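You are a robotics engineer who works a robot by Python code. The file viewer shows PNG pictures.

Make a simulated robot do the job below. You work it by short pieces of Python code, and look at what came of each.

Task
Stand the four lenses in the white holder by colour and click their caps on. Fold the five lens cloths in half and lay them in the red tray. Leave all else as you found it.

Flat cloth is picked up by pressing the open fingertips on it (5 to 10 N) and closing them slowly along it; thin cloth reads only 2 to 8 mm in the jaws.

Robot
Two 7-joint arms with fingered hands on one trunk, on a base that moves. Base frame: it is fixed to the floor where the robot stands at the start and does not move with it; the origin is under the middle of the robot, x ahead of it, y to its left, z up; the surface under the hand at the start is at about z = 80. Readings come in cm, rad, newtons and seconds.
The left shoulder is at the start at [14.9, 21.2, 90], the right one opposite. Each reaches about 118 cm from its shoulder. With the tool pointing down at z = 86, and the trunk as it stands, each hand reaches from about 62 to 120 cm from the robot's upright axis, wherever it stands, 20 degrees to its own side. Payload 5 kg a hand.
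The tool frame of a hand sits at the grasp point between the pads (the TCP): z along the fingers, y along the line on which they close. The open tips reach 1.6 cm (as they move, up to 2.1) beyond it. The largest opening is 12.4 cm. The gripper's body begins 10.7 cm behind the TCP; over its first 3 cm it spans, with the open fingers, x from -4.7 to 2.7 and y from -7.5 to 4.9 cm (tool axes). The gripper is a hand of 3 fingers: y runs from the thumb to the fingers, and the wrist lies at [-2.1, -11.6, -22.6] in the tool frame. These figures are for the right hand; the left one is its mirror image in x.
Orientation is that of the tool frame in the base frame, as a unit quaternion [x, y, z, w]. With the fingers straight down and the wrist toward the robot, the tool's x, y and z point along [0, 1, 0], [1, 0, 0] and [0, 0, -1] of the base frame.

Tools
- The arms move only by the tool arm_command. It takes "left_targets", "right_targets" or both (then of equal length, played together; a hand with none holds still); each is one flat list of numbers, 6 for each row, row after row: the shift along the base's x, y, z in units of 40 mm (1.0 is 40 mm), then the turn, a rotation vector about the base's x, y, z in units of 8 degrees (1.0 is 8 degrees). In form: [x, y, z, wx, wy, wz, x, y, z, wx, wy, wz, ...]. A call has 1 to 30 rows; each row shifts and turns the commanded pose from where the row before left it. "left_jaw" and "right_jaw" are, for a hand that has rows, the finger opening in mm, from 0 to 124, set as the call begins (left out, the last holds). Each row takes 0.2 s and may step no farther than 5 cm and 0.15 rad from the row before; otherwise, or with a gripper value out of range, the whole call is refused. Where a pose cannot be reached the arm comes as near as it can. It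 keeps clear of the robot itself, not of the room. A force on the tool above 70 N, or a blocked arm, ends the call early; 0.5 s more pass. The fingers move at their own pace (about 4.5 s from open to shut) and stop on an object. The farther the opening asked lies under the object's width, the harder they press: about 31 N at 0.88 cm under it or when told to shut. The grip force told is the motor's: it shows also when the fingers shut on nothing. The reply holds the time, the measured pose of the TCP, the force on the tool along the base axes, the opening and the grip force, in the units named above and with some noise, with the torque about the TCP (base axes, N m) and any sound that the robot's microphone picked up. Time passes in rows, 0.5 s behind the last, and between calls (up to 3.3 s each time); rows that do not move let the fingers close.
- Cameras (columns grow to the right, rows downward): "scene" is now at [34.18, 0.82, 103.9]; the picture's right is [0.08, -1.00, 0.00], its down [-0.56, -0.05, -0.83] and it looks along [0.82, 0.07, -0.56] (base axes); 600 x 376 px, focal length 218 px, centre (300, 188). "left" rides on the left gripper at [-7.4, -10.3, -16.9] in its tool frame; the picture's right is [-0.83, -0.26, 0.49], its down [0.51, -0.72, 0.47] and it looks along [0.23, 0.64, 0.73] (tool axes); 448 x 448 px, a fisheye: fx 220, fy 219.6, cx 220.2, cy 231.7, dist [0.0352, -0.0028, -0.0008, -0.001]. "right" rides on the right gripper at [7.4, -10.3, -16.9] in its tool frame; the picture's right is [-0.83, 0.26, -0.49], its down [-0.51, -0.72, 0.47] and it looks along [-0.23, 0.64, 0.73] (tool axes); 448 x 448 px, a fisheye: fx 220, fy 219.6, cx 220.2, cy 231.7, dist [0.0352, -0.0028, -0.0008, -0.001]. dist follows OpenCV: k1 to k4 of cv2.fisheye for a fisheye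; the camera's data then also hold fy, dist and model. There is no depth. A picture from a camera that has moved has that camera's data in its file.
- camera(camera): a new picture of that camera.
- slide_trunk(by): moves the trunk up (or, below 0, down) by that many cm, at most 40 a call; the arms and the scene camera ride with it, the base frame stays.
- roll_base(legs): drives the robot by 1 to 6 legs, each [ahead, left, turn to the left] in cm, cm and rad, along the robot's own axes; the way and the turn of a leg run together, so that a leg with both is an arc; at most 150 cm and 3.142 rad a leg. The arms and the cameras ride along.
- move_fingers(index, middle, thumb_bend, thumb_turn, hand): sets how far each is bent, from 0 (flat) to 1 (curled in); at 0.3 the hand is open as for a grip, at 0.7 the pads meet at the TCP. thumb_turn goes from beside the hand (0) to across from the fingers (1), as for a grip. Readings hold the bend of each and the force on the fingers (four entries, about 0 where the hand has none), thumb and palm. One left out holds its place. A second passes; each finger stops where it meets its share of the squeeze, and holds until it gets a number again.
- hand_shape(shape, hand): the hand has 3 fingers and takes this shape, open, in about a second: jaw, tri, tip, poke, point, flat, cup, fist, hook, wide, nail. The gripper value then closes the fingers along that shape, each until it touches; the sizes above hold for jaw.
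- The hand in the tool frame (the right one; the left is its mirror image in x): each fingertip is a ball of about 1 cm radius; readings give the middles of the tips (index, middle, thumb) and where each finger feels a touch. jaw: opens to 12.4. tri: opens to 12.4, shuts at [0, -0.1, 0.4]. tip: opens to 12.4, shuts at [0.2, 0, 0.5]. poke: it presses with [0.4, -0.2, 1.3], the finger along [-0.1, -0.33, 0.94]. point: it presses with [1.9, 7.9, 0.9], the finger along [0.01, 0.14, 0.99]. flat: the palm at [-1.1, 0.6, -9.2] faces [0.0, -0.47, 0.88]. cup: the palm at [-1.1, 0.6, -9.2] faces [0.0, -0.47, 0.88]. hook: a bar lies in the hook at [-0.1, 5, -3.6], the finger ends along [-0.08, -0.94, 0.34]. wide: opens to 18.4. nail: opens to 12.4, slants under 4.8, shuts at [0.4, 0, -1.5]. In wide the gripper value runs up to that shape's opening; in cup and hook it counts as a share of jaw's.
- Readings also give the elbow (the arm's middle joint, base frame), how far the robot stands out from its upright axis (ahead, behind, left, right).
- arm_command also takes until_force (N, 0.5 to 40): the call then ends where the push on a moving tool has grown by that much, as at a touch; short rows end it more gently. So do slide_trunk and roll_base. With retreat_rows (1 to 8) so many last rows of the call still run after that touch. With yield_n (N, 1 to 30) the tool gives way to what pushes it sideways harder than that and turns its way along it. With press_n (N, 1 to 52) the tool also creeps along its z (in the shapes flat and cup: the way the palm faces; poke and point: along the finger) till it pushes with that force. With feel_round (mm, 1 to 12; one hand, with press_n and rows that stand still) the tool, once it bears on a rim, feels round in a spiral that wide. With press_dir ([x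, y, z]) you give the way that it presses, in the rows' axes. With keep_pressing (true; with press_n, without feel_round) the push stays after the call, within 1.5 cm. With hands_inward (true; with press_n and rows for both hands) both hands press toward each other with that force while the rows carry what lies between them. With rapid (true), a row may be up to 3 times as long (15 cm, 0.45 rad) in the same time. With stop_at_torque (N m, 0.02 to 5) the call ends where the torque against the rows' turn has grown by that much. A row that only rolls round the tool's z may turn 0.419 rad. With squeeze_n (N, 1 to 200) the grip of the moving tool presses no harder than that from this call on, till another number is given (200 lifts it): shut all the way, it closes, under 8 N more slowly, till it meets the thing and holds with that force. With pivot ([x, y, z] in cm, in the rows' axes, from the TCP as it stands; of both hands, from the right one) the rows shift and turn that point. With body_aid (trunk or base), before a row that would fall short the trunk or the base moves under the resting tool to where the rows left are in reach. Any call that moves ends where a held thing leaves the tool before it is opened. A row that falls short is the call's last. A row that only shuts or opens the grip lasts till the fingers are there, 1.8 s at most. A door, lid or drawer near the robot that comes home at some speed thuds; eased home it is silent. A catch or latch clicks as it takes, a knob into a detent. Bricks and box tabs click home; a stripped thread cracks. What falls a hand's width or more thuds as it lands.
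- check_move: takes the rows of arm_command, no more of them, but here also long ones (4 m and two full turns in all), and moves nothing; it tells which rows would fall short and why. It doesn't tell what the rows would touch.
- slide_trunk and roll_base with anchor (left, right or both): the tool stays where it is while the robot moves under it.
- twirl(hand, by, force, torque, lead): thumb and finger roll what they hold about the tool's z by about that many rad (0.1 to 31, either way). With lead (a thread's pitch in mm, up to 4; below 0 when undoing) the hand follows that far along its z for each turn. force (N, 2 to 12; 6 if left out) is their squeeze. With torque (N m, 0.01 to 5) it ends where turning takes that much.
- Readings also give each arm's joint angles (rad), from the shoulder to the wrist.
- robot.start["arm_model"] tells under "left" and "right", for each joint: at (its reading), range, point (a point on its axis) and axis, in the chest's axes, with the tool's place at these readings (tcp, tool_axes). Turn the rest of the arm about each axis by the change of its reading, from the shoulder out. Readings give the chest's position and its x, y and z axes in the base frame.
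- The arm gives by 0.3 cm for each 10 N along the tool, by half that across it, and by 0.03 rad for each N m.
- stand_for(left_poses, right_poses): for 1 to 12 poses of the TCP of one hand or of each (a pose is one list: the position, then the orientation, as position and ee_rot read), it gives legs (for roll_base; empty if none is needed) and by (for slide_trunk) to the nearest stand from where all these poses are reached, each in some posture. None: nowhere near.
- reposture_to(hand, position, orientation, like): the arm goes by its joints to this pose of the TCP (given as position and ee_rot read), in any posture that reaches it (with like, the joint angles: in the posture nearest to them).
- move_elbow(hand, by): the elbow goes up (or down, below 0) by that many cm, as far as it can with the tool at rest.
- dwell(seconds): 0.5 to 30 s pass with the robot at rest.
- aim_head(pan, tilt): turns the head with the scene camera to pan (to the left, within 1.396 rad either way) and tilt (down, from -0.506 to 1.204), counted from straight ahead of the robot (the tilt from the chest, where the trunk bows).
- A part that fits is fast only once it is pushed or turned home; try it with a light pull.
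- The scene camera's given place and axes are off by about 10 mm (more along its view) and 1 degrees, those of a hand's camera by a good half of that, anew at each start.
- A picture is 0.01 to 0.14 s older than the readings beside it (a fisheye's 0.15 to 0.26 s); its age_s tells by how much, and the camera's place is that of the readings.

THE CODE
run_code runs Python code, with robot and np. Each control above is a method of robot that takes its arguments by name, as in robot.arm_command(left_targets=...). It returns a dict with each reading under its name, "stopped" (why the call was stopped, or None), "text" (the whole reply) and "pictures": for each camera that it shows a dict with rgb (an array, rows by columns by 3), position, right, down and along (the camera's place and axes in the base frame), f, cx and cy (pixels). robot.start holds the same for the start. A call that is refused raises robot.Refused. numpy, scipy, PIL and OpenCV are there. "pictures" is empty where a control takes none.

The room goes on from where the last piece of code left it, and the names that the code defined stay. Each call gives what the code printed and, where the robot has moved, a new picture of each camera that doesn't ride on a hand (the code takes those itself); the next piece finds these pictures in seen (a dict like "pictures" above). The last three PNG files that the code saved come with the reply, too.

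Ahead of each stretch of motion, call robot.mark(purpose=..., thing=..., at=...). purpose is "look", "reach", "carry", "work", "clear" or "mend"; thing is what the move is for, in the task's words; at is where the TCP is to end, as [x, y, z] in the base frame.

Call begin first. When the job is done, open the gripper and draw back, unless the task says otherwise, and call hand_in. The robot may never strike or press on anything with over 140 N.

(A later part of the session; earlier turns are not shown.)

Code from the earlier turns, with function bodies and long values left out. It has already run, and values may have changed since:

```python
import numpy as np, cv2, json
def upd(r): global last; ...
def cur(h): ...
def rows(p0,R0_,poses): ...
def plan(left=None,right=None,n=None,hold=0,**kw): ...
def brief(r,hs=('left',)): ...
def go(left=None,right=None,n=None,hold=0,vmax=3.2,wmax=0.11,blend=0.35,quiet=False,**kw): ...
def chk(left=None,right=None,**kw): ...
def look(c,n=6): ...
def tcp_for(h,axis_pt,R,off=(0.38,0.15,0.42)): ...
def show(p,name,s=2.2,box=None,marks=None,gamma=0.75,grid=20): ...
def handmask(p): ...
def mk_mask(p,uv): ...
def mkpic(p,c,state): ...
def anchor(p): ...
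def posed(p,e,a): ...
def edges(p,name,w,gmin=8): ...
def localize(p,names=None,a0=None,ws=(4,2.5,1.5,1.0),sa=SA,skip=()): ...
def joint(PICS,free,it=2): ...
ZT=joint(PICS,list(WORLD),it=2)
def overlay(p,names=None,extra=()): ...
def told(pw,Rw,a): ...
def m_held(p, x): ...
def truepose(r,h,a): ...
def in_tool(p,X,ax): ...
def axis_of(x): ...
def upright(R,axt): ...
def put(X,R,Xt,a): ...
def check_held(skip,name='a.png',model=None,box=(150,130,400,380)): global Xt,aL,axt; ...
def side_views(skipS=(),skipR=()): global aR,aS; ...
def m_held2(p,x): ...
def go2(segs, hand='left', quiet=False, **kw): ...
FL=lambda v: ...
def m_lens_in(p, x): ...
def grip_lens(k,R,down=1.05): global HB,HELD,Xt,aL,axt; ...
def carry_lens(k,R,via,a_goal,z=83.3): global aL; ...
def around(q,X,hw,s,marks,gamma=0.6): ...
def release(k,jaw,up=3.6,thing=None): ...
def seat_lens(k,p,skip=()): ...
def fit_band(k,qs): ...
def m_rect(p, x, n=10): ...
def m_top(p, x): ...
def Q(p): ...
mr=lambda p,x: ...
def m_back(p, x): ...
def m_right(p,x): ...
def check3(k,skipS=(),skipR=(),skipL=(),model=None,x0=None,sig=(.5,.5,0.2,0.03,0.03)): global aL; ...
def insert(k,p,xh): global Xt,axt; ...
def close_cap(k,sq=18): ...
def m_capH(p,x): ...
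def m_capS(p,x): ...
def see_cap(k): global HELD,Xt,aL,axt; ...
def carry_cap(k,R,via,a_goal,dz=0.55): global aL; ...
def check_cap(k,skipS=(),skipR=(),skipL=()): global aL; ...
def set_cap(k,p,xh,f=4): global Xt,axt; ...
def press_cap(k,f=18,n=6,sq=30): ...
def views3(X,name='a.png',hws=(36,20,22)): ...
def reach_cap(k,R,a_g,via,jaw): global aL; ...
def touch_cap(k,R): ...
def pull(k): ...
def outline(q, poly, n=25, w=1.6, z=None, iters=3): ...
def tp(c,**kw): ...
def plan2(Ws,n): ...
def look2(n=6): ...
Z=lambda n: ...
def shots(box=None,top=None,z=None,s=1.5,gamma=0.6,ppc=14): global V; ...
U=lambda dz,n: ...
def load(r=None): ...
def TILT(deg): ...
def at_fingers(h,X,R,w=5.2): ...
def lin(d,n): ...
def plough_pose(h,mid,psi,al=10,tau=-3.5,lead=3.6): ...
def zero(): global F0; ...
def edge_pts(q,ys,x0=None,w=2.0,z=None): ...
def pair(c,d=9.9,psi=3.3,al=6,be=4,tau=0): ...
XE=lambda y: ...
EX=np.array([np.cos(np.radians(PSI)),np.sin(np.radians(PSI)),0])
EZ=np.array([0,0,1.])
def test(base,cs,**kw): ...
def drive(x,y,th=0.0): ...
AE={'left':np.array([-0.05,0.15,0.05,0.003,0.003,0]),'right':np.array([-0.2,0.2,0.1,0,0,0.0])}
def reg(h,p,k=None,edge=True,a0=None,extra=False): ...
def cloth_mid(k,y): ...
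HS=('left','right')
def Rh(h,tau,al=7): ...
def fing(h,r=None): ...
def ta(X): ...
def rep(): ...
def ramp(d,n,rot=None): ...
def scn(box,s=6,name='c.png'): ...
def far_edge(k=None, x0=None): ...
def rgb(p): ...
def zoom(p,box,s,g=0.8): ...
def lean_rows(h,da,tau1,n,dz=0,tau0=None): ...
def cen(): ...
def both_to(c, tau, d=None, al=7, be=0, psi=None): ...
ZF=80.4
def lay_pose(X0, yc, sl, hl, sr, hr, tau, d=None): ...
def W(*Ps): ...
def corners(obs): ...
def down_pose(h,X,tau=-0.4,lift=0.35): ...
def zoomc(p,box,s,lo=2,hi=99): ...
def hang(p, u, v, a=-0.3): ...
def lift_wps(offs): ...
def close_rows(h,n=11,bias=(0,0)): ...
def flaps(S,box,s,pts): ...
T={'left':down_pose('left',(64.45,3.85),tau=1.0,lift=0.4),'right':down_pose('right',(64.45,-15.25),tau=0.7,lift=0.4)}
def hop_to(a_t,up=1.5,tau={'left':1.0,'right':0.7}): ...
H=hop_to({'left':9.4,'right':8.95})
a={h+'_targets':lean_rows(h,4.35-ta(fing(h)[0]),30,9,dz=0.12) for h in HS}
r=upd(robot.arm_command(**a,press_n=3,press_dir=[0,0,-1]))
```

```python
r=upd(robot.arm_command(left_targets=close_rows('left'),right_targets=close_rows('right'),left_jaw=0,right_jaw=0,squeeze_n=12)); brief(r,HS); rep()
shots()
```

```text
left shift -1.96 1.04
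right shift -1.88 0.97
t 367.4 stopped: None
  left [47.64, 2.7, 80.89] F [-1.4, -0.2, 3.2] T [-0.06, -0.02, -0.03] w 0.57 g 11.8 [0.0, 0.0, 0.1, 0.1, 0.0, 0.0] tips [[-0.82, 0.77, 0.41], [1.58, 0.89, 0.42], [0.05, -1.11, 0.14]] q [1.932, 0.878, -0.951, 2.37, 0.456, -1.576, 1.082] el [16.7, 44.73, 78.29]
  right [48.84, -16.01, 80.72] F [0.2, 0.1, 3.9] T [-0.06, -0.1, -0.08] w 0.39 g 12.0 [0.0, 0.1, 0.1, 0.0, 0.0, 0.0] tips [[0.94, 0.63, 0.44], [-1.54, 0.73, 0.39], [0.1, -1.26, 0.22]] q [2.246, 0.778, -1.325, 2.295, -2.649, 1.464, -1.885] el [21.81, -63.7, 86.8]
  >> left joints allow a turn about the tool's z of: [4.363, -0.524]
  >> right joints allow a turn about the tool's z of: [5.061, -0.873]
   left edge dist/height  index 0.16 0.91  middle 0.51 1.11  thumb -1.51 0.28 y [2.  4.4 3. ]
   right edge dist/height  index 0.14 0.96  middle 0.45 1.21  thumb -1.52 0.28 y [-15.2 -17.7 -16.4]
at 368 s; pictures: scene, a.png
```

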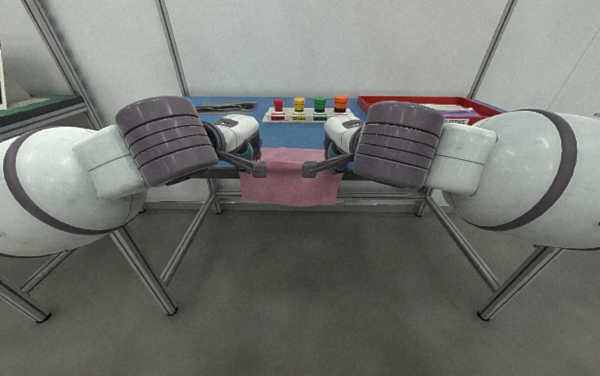

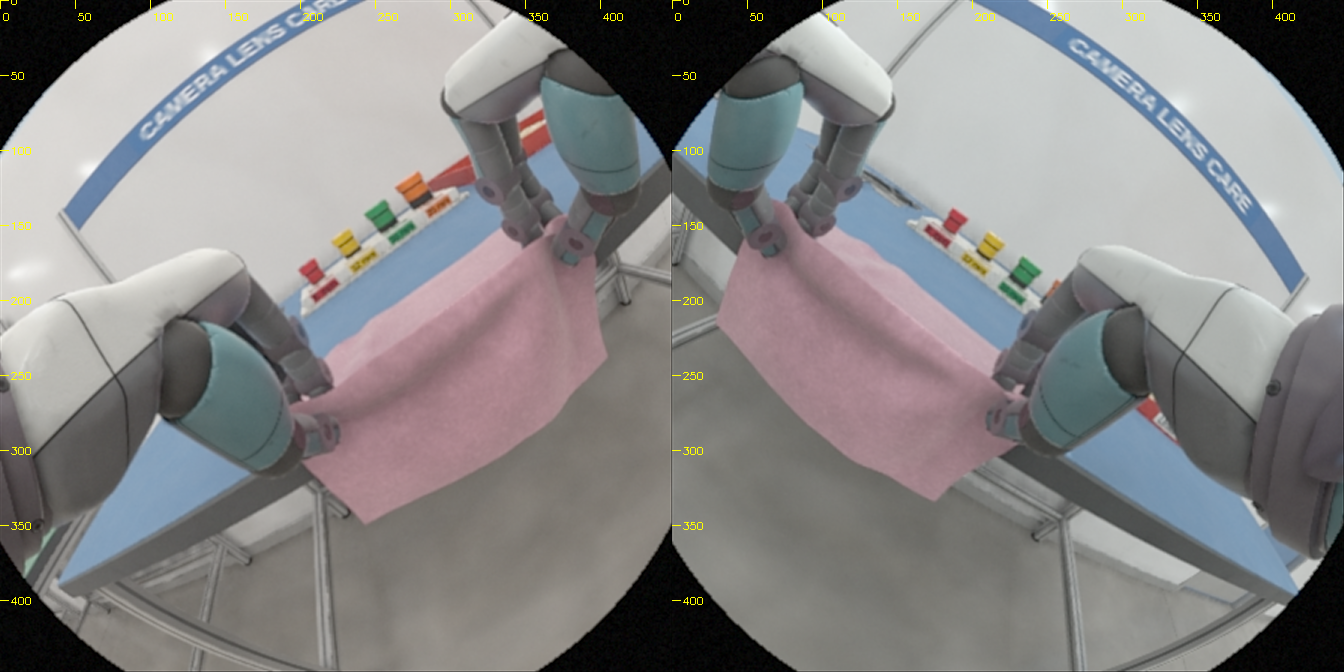

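```python
robot.mark(purpose='carry',thing='pink lens cloth',at=[99.5,-44.5,83.5])
r=go(**lift_wps([(-0.3,0,4,24),(0.5,-1,11,16),(5,-8.0,18.5,10)]),vmax=2.8,squeeze_n=16,hold=2)
shots(); S=scn((230,30,410,170),6)
test([-8.5,-40],[([74,-43.5,99],10),([108.3,-44.5,94],12),([104,-44.5,88],12),([98.5,-44.5,83.5],12),([96.5,-44.5,84],4)],d=9.4,al=7,be=0)
```

```text
t 370.9 stopped: None
  left [53.12, -4.96, 99.27] F [0.1, -0.9, -0.6] T [-0.12, -0.06, -0.05] w 0.21 g 16.2 [0.0, 0.1, 0.0, 0.0, 0.1, 0.0] tips [[-0.8, 0.72, 0.44], [1.61, 0.75, 0.21], [0.03, -1.09, 0.3]] q [2.435, 0.576, -0.995, 1.85, 1.021, -1.789, 0.969] el [27.49, 33.21, 95.1]
  right [54.32, -23.59, 99.02] F [-0.6, 1.8, -0.4] T [-0.01, -0.13, -0.05] w 0.08 g 15.7 [0.0, 0.0, 0.0, 0.0, 0.0, 0.0] tips [[0.82, 0.65, 0.54], [-1.46, 0.43, 0.36], [-0.01, -1.4, 0.31]] q [2.513, 0.738, -1.117, 1.84, -1.963, 1.569, -2.309] el [22.28, -62.4, 97.31]
  >> left joints allow a turn about the tool's z of: [2.967, -1.222]
  >> right joints allow a turn about the tool's z of: [1.396, -0.524]
base [-8.5, -40]
   [74, -43.5, 99] 10  | l [ 2.43  0.57 -1.    1.86  1.02 -1.8   0.98] err 0.0 0.00 el [48.  4. 95.] | r [ 2.51  0.76 -1.11  1.86 -1.96  1.57 -2.31] err 0.0 0.00 el [ 43. -92.  97.]
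   [108.3, -44.5, 94] 12  | l [ 2.49  0.11 -1.09  0.63  0.88 -1.18  0.4 ] err 0.0 0.00 el [ 54. -17.  98.] | r [ 2.55  0.24 -1.29  0.58 -1.91  1.06 -2.97] err 0.0 0.00 el [ 53. -69. 100.]
   [104, -44.5, 88] 12  | l [ 2.37  0.27 -1.12  1.    0.83 -1.25  0.59] err 0.0 0.00 el [53. -9. 92.] | r [ 2.47  0.42 -1.34  0.98 -1.99  1.07 -2.73] err 0.0 0.00 el [ 51. -78.  96.]
   [98.5, -44.5, 83.5] 12  | l [ 2.29  0.39 -1.14  1.28  0.78 -1.31  0.74] err 0.0 0.00 el [52. -4. 88.] | r [ 2.41  0.56 -1.37  1.27 -2.06  1.08 -2.56] err 0.0 0.00 el [ 49. -84.  93.]
   [96.5, -44.5, 84] 4  | l [ 2.32  0.36 -1.12  1.23  0.9  -1.42  0.69] err 0.0 0.00 el [52. -5. 90.] | r [ 2.45  0.53 -1.36  1.21 -1.94  1.21 -2.62] err 0.0 0.00 el [ 49. -82.  94.]
at 371 s; pictures: scene, a.png, c.png
```

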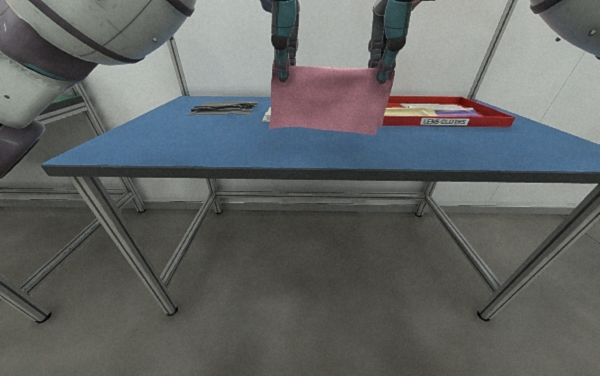

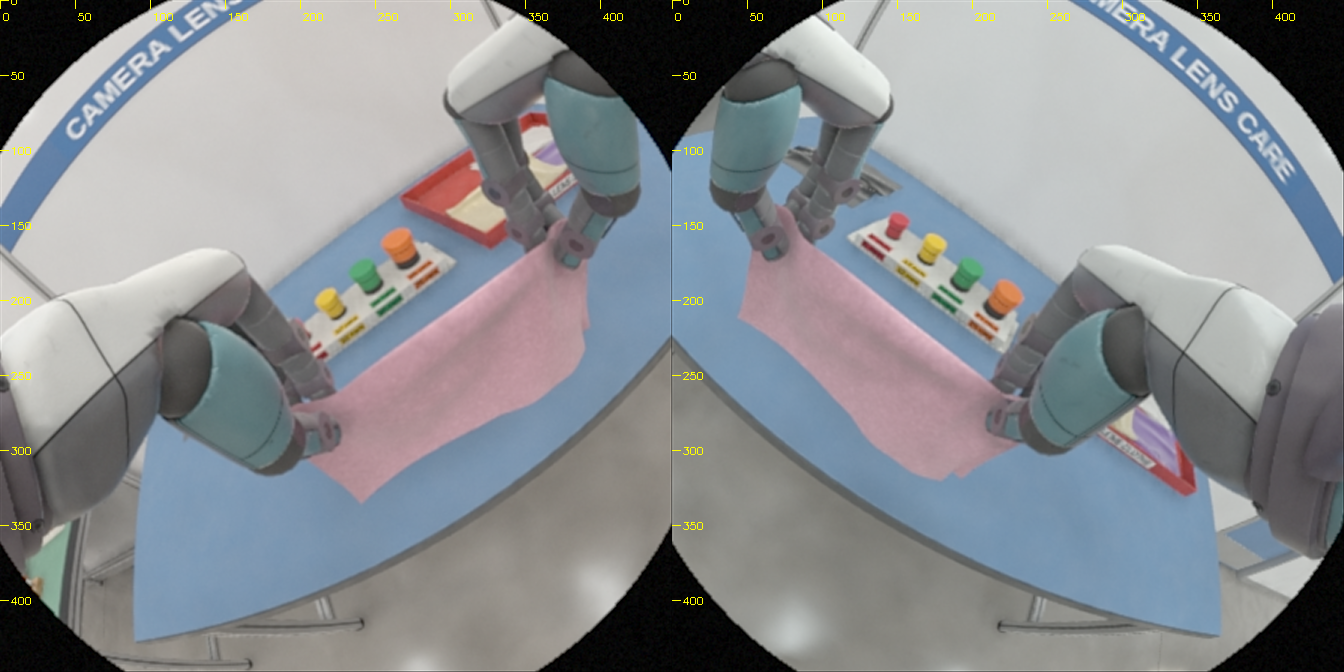

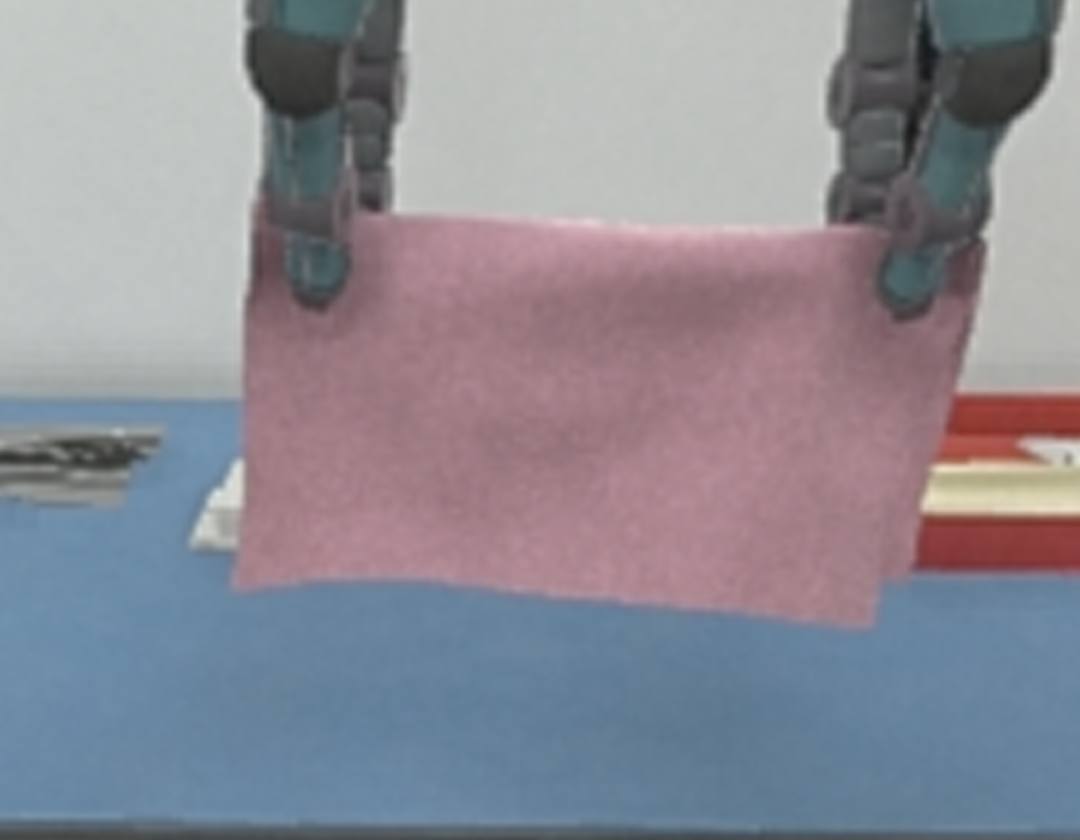

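```python
flaps(S,(230,30),6,{'near-left':(233,590),'near-mid':(560,592),'near-right':(873,628),'far-right':(910,578),'thumbL':(317,308),'thumbR':(908,318)})
r=drive(-8.2,-40)
shots(top=(76,116,-82,-24),z=ZT+3.5,ppc=12)
```

```text
near-left [ 13.6 -12. ]
near-mid [  1.  -11.9]
near-right [-11.2 -13.2]
far-right [-12.2 -11.2]
thumbL [ 9.9 -1.9]
thumbR [-9.8 -2.1]
t 374.7 stopped: None
  left [74.2, -33.47, 99.28] F [0.3, -1.2, -0.5] T [-0.12, -0.02, -0.05] w 0.21 g 15.8 [0.0, 0.0, 0.0, 0.0, 0.1, 0.1] tips [[-0.8, 0.72, 0.44], [1.61, 0.75, 0.21], [0.03, -1.09, 0.3]] q [2.435, 0.576, -0.995, 1.85, 1.021, -1.789, 0.969] el [48.4, 4.62, 95.09]
  right [75.41, -52.12, 99.03] F [-0.1, 2.0, -0.6] T [0.03, -0.06, -0.01] w 0.08 g 16.2 [0.0, 0.0, 0.0, 0.1, 0.0, 0.0] tips [[0.82, 0.65, 0.54], [-1.46, 0.43, 0.36], [-0.01, -1.4, 0.31]] q [2.515, 0.74, -1.117, 1.84, -1.962, 1.569, -2.309] el [43.59, -91.12, 97.3]
[-7.77, -40.03, -0.001] [89.0, 30.0, 54.0, 60.0]
at 375 s; pictures: scene, a.png, b.png
```

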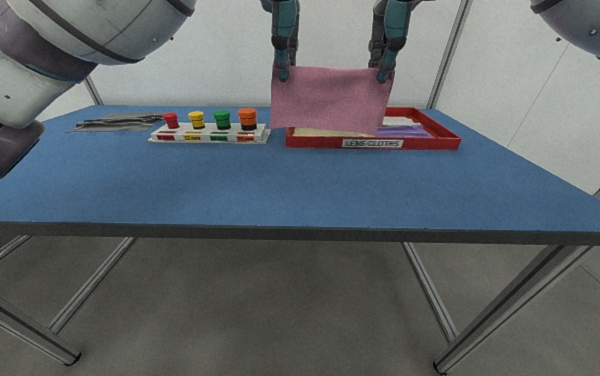

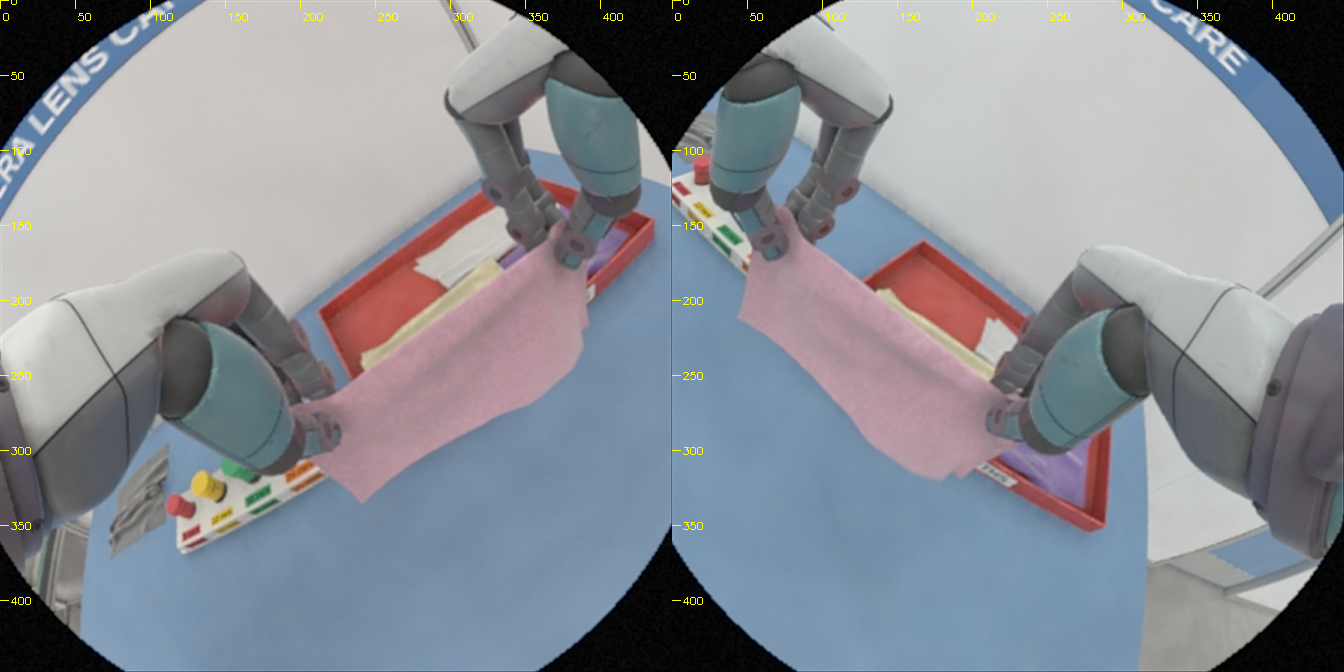

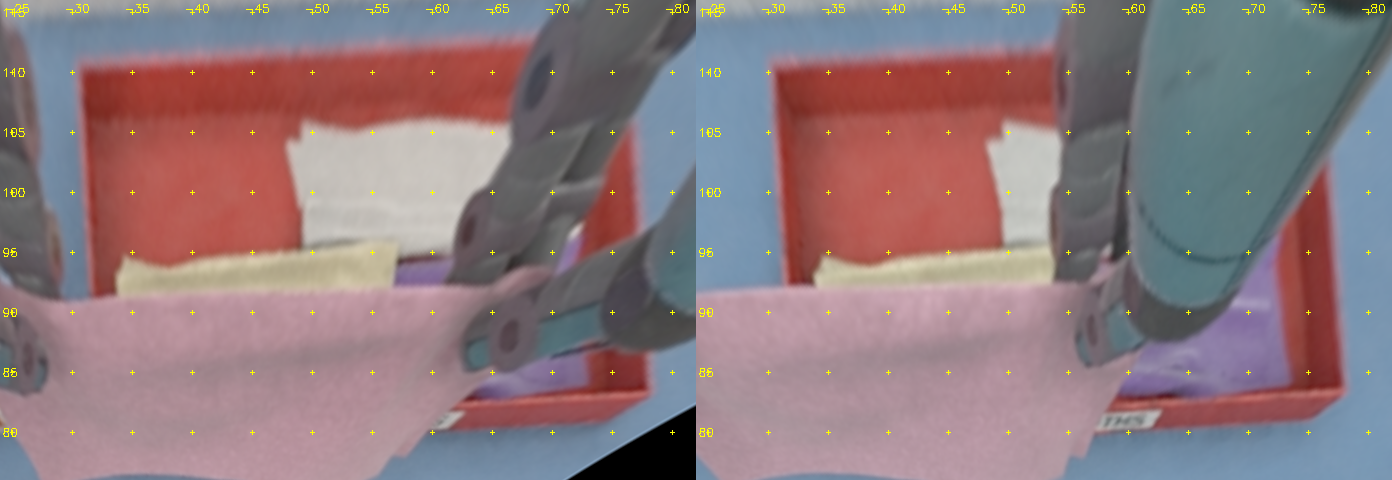

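```python
d0=np.linalg.norm(cur('left')[0]-cur('right')[0])/2-0.12
X0,YC=109.3,-45.6
Pa=lay_pose(X0,YC,-14,18.5,-14,18.5,11); Pb=lay_pose(X0,YC,0.2,13.8,0.2,15.2,12)
chk(**W(Pa,Pb),vmax=3.0)
r=go(**W(Pa,Pb),vmax=3.0,hold=2)
shots(); S=scn((260,60,400,160),8)
```

```text
14 rows: right hand would fall short: row 14 (row 14: joint 7 at its end (1 is at the shoulder); short by 0.5 cm and 0.0 rad; another posture of the arm reaches the last pose; with body_aid the robot looks for a place from which the rows are in reach)
left fingertips at the last pose, as now bent (base frame): [[109.5, -37.2, 93.8], [109.6, -34.8, 94.0], [107.8, -36.3, 93.6]]
right fingertips at the last pose, as now bent (base frame): [[110.5, -53.8, 94.8], [110.7, -56.1, 95.0], [108.7, -55.0, 94.6]]
t 378.5 stopped: None
  left [108.83, -36.43, 94.08] F [-0.4, -1.5, -0.5] T [-0.07, -0.14, 0.0] w 0.21 g 16.1 [0.0, 0.1, 0.1, 0.0, 0.1, 0.0] tips [[-0.8, 0.72, 0.44], [1.61, 0.75, 0.21], [0.03, -1.09, 0.3]] q [2.51, 0.065, -1.073, 0.539, 0.874, -1.159, 0.372] el [54.0, -18.99, 98.61]
  right [109.54, -54.83, 95.3] F [-0.5, 2.4, -0.8] T [-0.05, -0.14, -0.09] w 0.08 g 16.2 [0.1, 0.0, 0.0, 0.1, 0.0, 0.0] tips [[0.82, 0.65, 0.54], [-1.46, 0.43, 0.36], [-0.01, -1.4, 0.31]] q [2.641, 0.218, -1.562, 0.504, -1.627, 1.0, -3.011] el [52.4, -68.1, 103.0]
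  >> right hand out of reach, approached as far as the arm can: row 14 (row 14: joint 7 at its end (1 is at the shoulder); short by 0.5 cm and 0.0 rad)
  >> left joints allow a turn about the tool's z of: [0.349, -0.524]
  >> right joints allow a turn about the tool's z of: [0.873, 0.0]
at 379 s; pictures: scene, a.png, c.png
```

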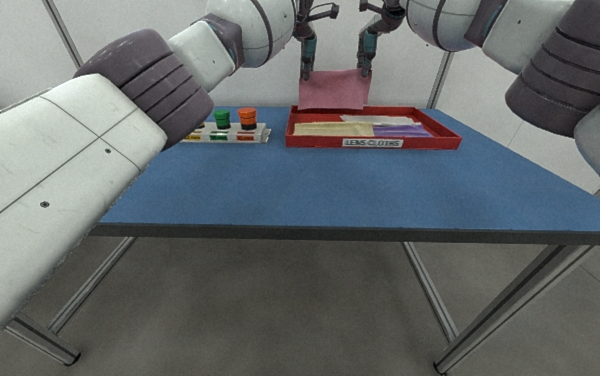

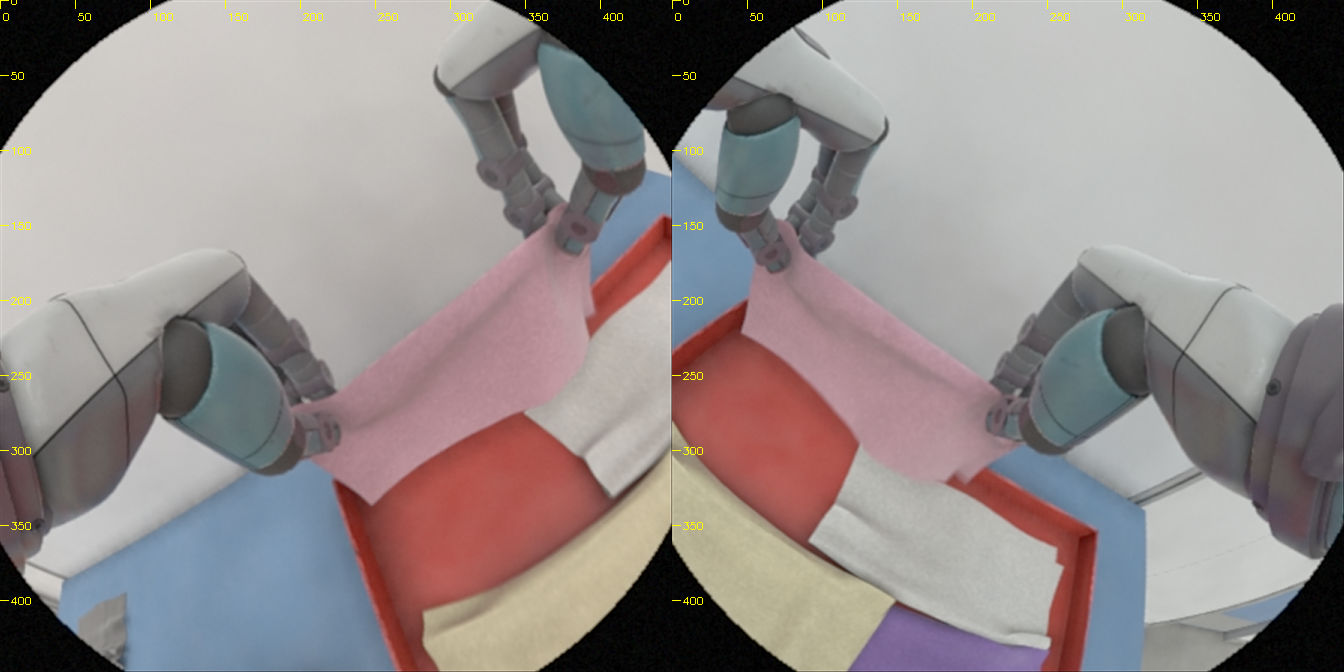

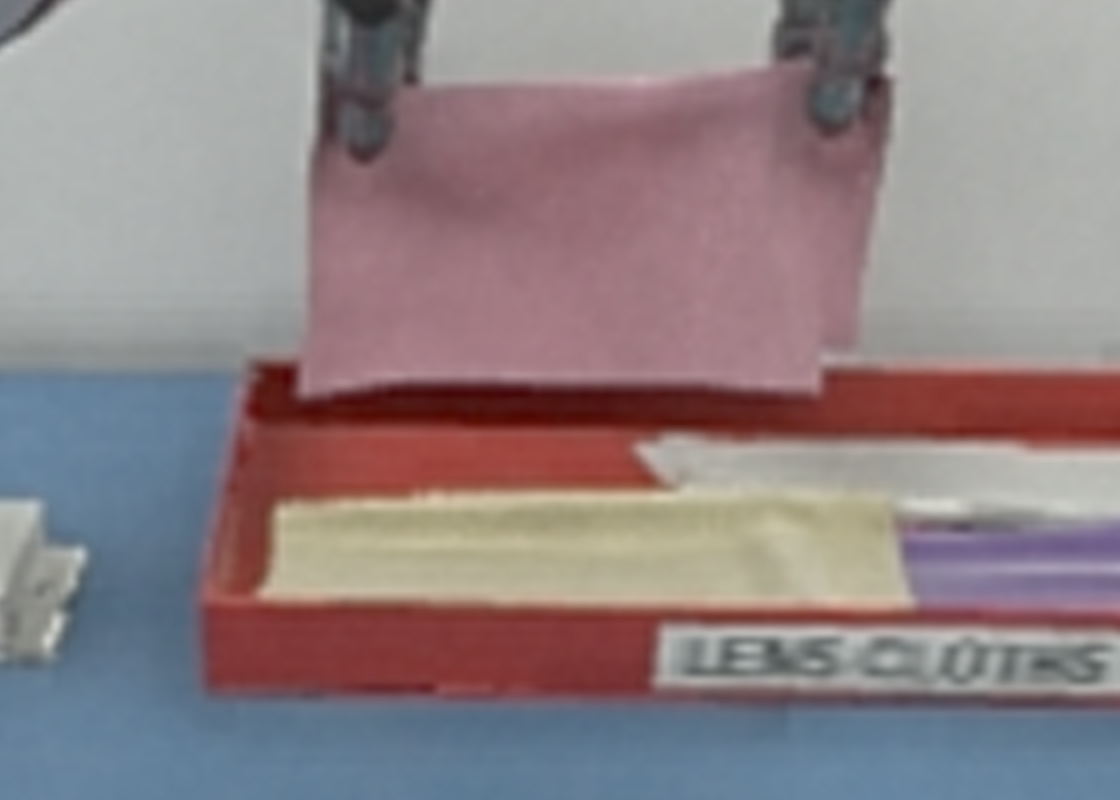

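```python
corners([('near-left',(372,504),(741,334)),('near-right',(588,337),(946,481)),('far-right',(594,315),(966,483))])
V=look2(10); zoomc(V['left'],(190,130,420,350),5).save('a.png'); zoomc(V['right'],(30,130,250,340),5).save('b.png')
```

```text
near-left [107.  -33.8  83.8] rel [ -1.6  12.  -11.2] [array([0.3, 0.6]), array([ 0.4, -0.5])]
near-right [109.5 -57.   82.8] rel [ -0.5 -11.3 -12.1] [array([0.1, 0.1]), array([ 0.1, -0.1])]
far-right [110.1 -58.6  83.8] rel [  0.  -12.9 -11.2] [array([0.7, 0.8]), array([ 0.5, -0.8])]
at 379 s; pictures: a.png, b.png
```

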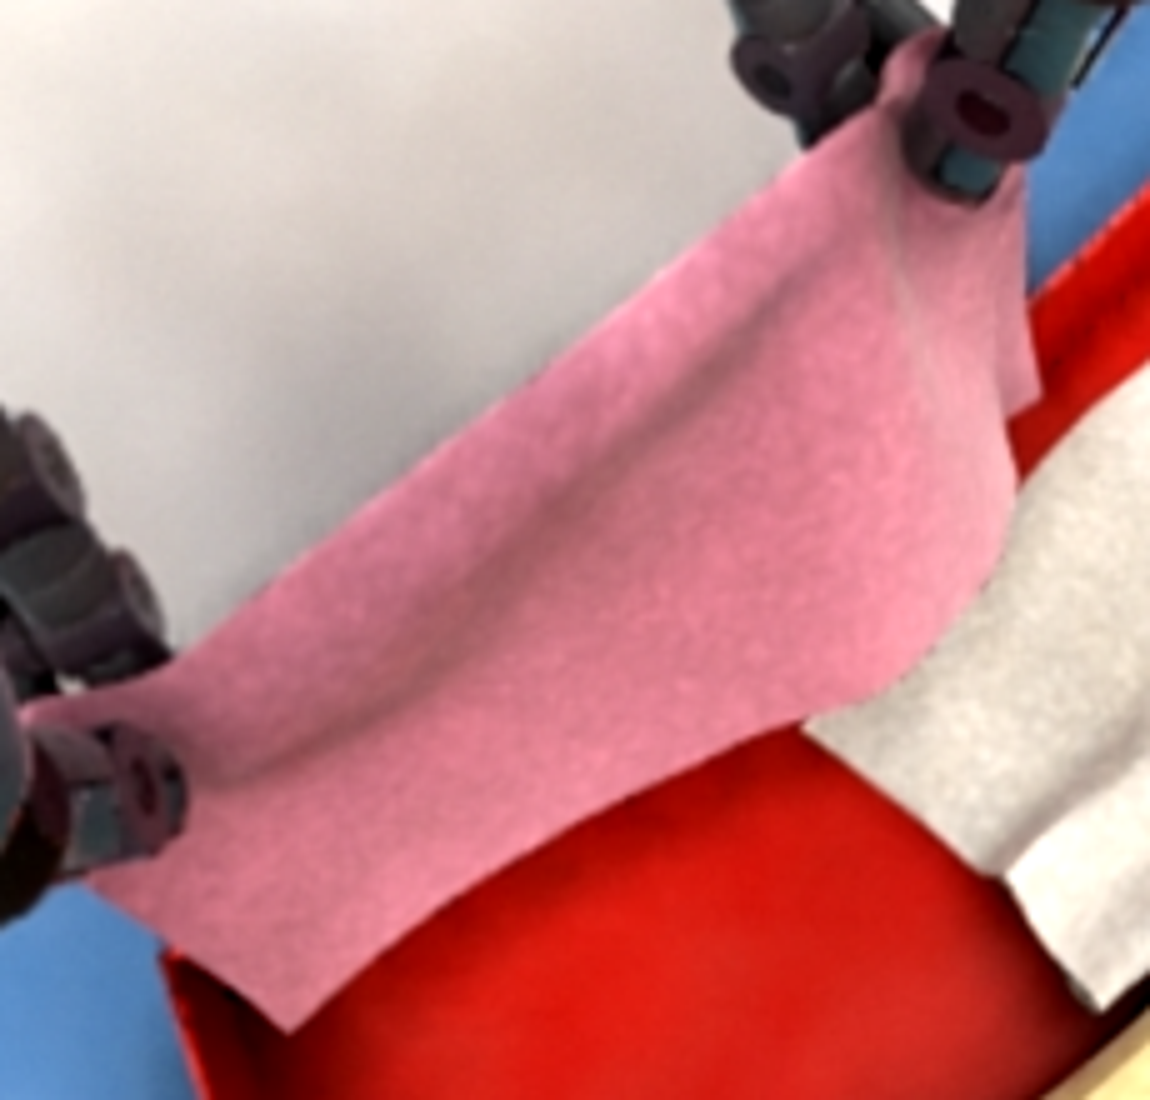

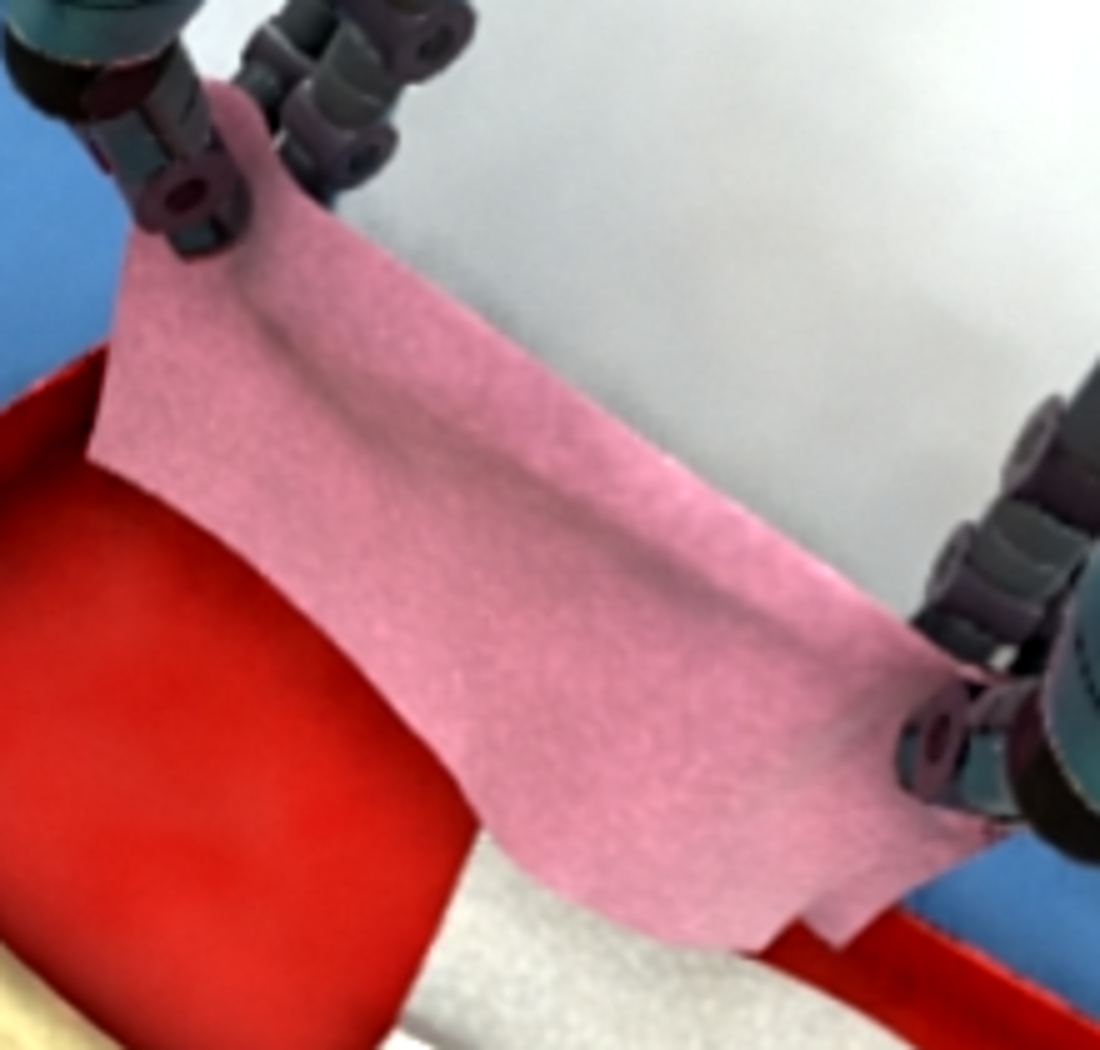

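```python
d0-=0.12
P1=lay_pose(X0,YC,-0.1,11.3,-0.3,13.3,12); P2=lay_pose(X0,YC,-1.0,9.5,-1.3,11.2,12)
Pm=lay_pose(X0,YC,-5.0,6.6,-5.6,7.8,12); P4=lay_pose(X0,YC,-8.3,3.2,-9.4,3.9,12)
r=go(**W(P1,P2,Pm,P4),vmax=1.3,blend=0.3)
shots(top=(82,116,-66,-28),z=ZF+0.4,ppc=16); S=scn((260,60,400,160),8)
```

```text
t 382.5 stopped: None
  left [100.35, -36.88, 83.52] F [0.1, 0.2, -0.3] T [-0.11, -0.03, -0.07] w 0.21 g 15.9 [0.0, 0.0, 0.0, 0.0, 0.0, 0.0] tips [[-0.8, 0.72, 0.44], [1.61, 0.75, 0.21], [-0.01, -1.1, 0.25]] q [2.304, 0.332, -1.152, 1.19, 0.775, -1.285, 0.726] el [53.09, -6.47, 88.79]
  right [100.26, -55.11, 83.8] F [-0.6, 1.0, -0.2] T [-0.06, -0.1, -0.06] w 0.08 g 16.4 [0.0, 0.0, 0.1, 0.1, 0.0, 0.0] tips [[0.82, 0.65, 0.54], [-1.46, 0.43, 0.36], [-0.01, -1.4, 0.31]] q [2.592, 0.565, -1.679, 1.234, -1.868, 0.92, -2.527] el [48.0, -83.89, 99.4]
  >> left joints allow a turn about the tool's z of: [1.396, -1.396]
  >> right joints allow a turn about the tool's z of: [1.745, -0.175]
at 383 s; pictures: scene, a.png, b.png, c.png
```

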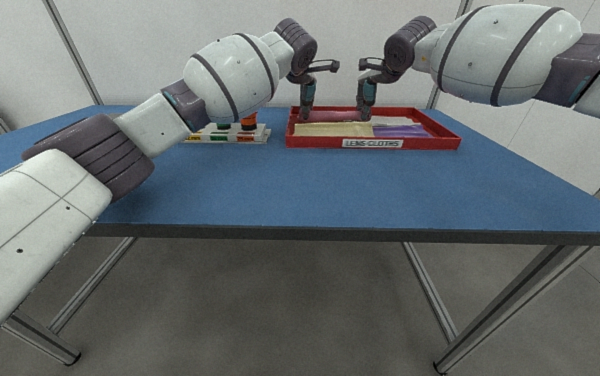

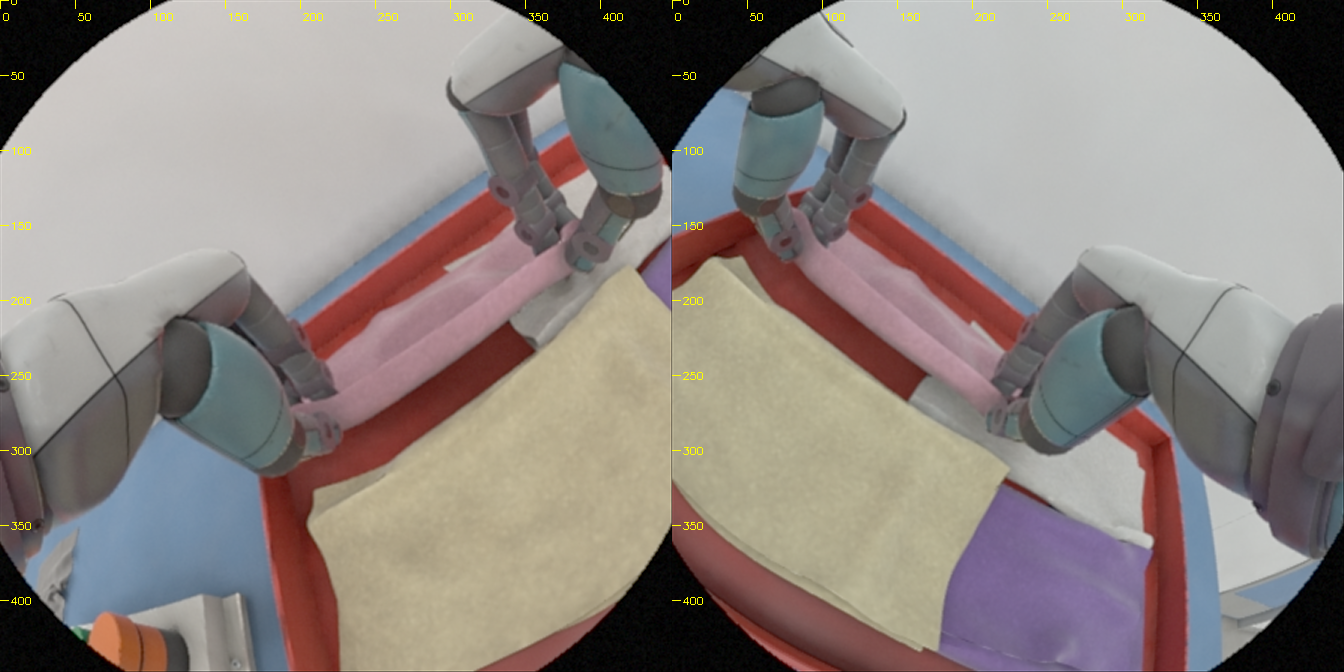

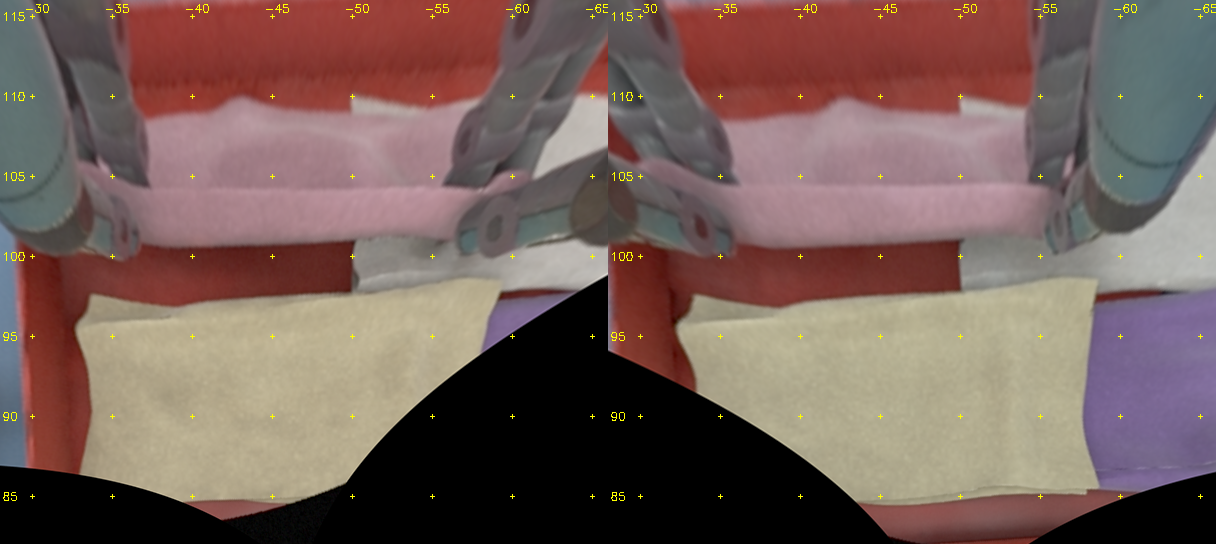

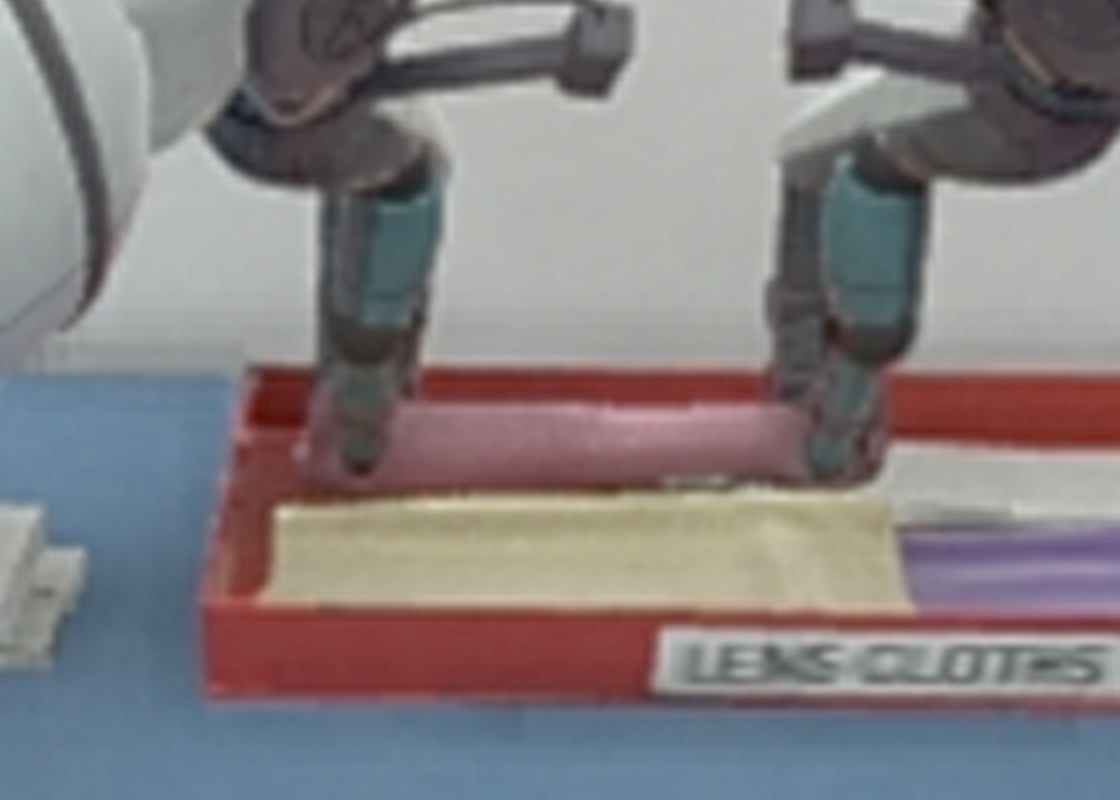

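```python
r=go(**W(lay_pose(X0,YC,-9.5,3.3,-10.6,4.0,12)),n=3,quiet=True)
robot.mark(purpose='clear',thing='pink lens cloth',at=[97,-46.2,84.7])
P5=lay_pose(X0,YC,-11.5,4.1,-12.6,4.8,2)
r=go(**W(P5),n=5,left_jaw=40,right_jaw=40)
shots(top=(82,116,-66,-28),z=ZF+0.4,ppc=16); S=scn((260,60,400,160),8)
```

```text
t 385.1 stopped: None
  left [97.19, -37.16, 84.34] F [0.1, 0.7, -0.8] T [-0.13, -0.05, -0.05] w 4.0 g 0.1 [0.1, 0.0, 0.0, 0.0, 0.0, 0.1] tips [[-0.78, 3.04, 0.49], [1.54, 2.85, 0.48], [0.02, -3.07, 0.35]] q [2.332, 0.304, -1.112, 1.14, 0.911, -1.433, 0.66] el [53.51, -7.69, 90.31]
  right [97.12, -55.28, 84.68] F [-0.5, 0.0, -0.8] T [0.03, -0.14, -0.02] w 3.93 g 0.1 [0.0, 0.1, 0.0, 0.0, 0.0, 0.0] tips [[0.82, 2.88, 0.58], [-1.65, 3.05, 0.47], [0.07, -3.09, 0.32]] q [2.618, 0.546, -1.656, 1.19, -1.714, 1.091, -2.613] el [48.21, -82.99, 100.6]
  >> left joints allow a turn about the tool's z of: [1.396, -1.396]
  >> right joints allow a turn about the tool's z of: [1.571, -0.175]
at 385 s; pictures: scene, a.png, b.png, c.png
```

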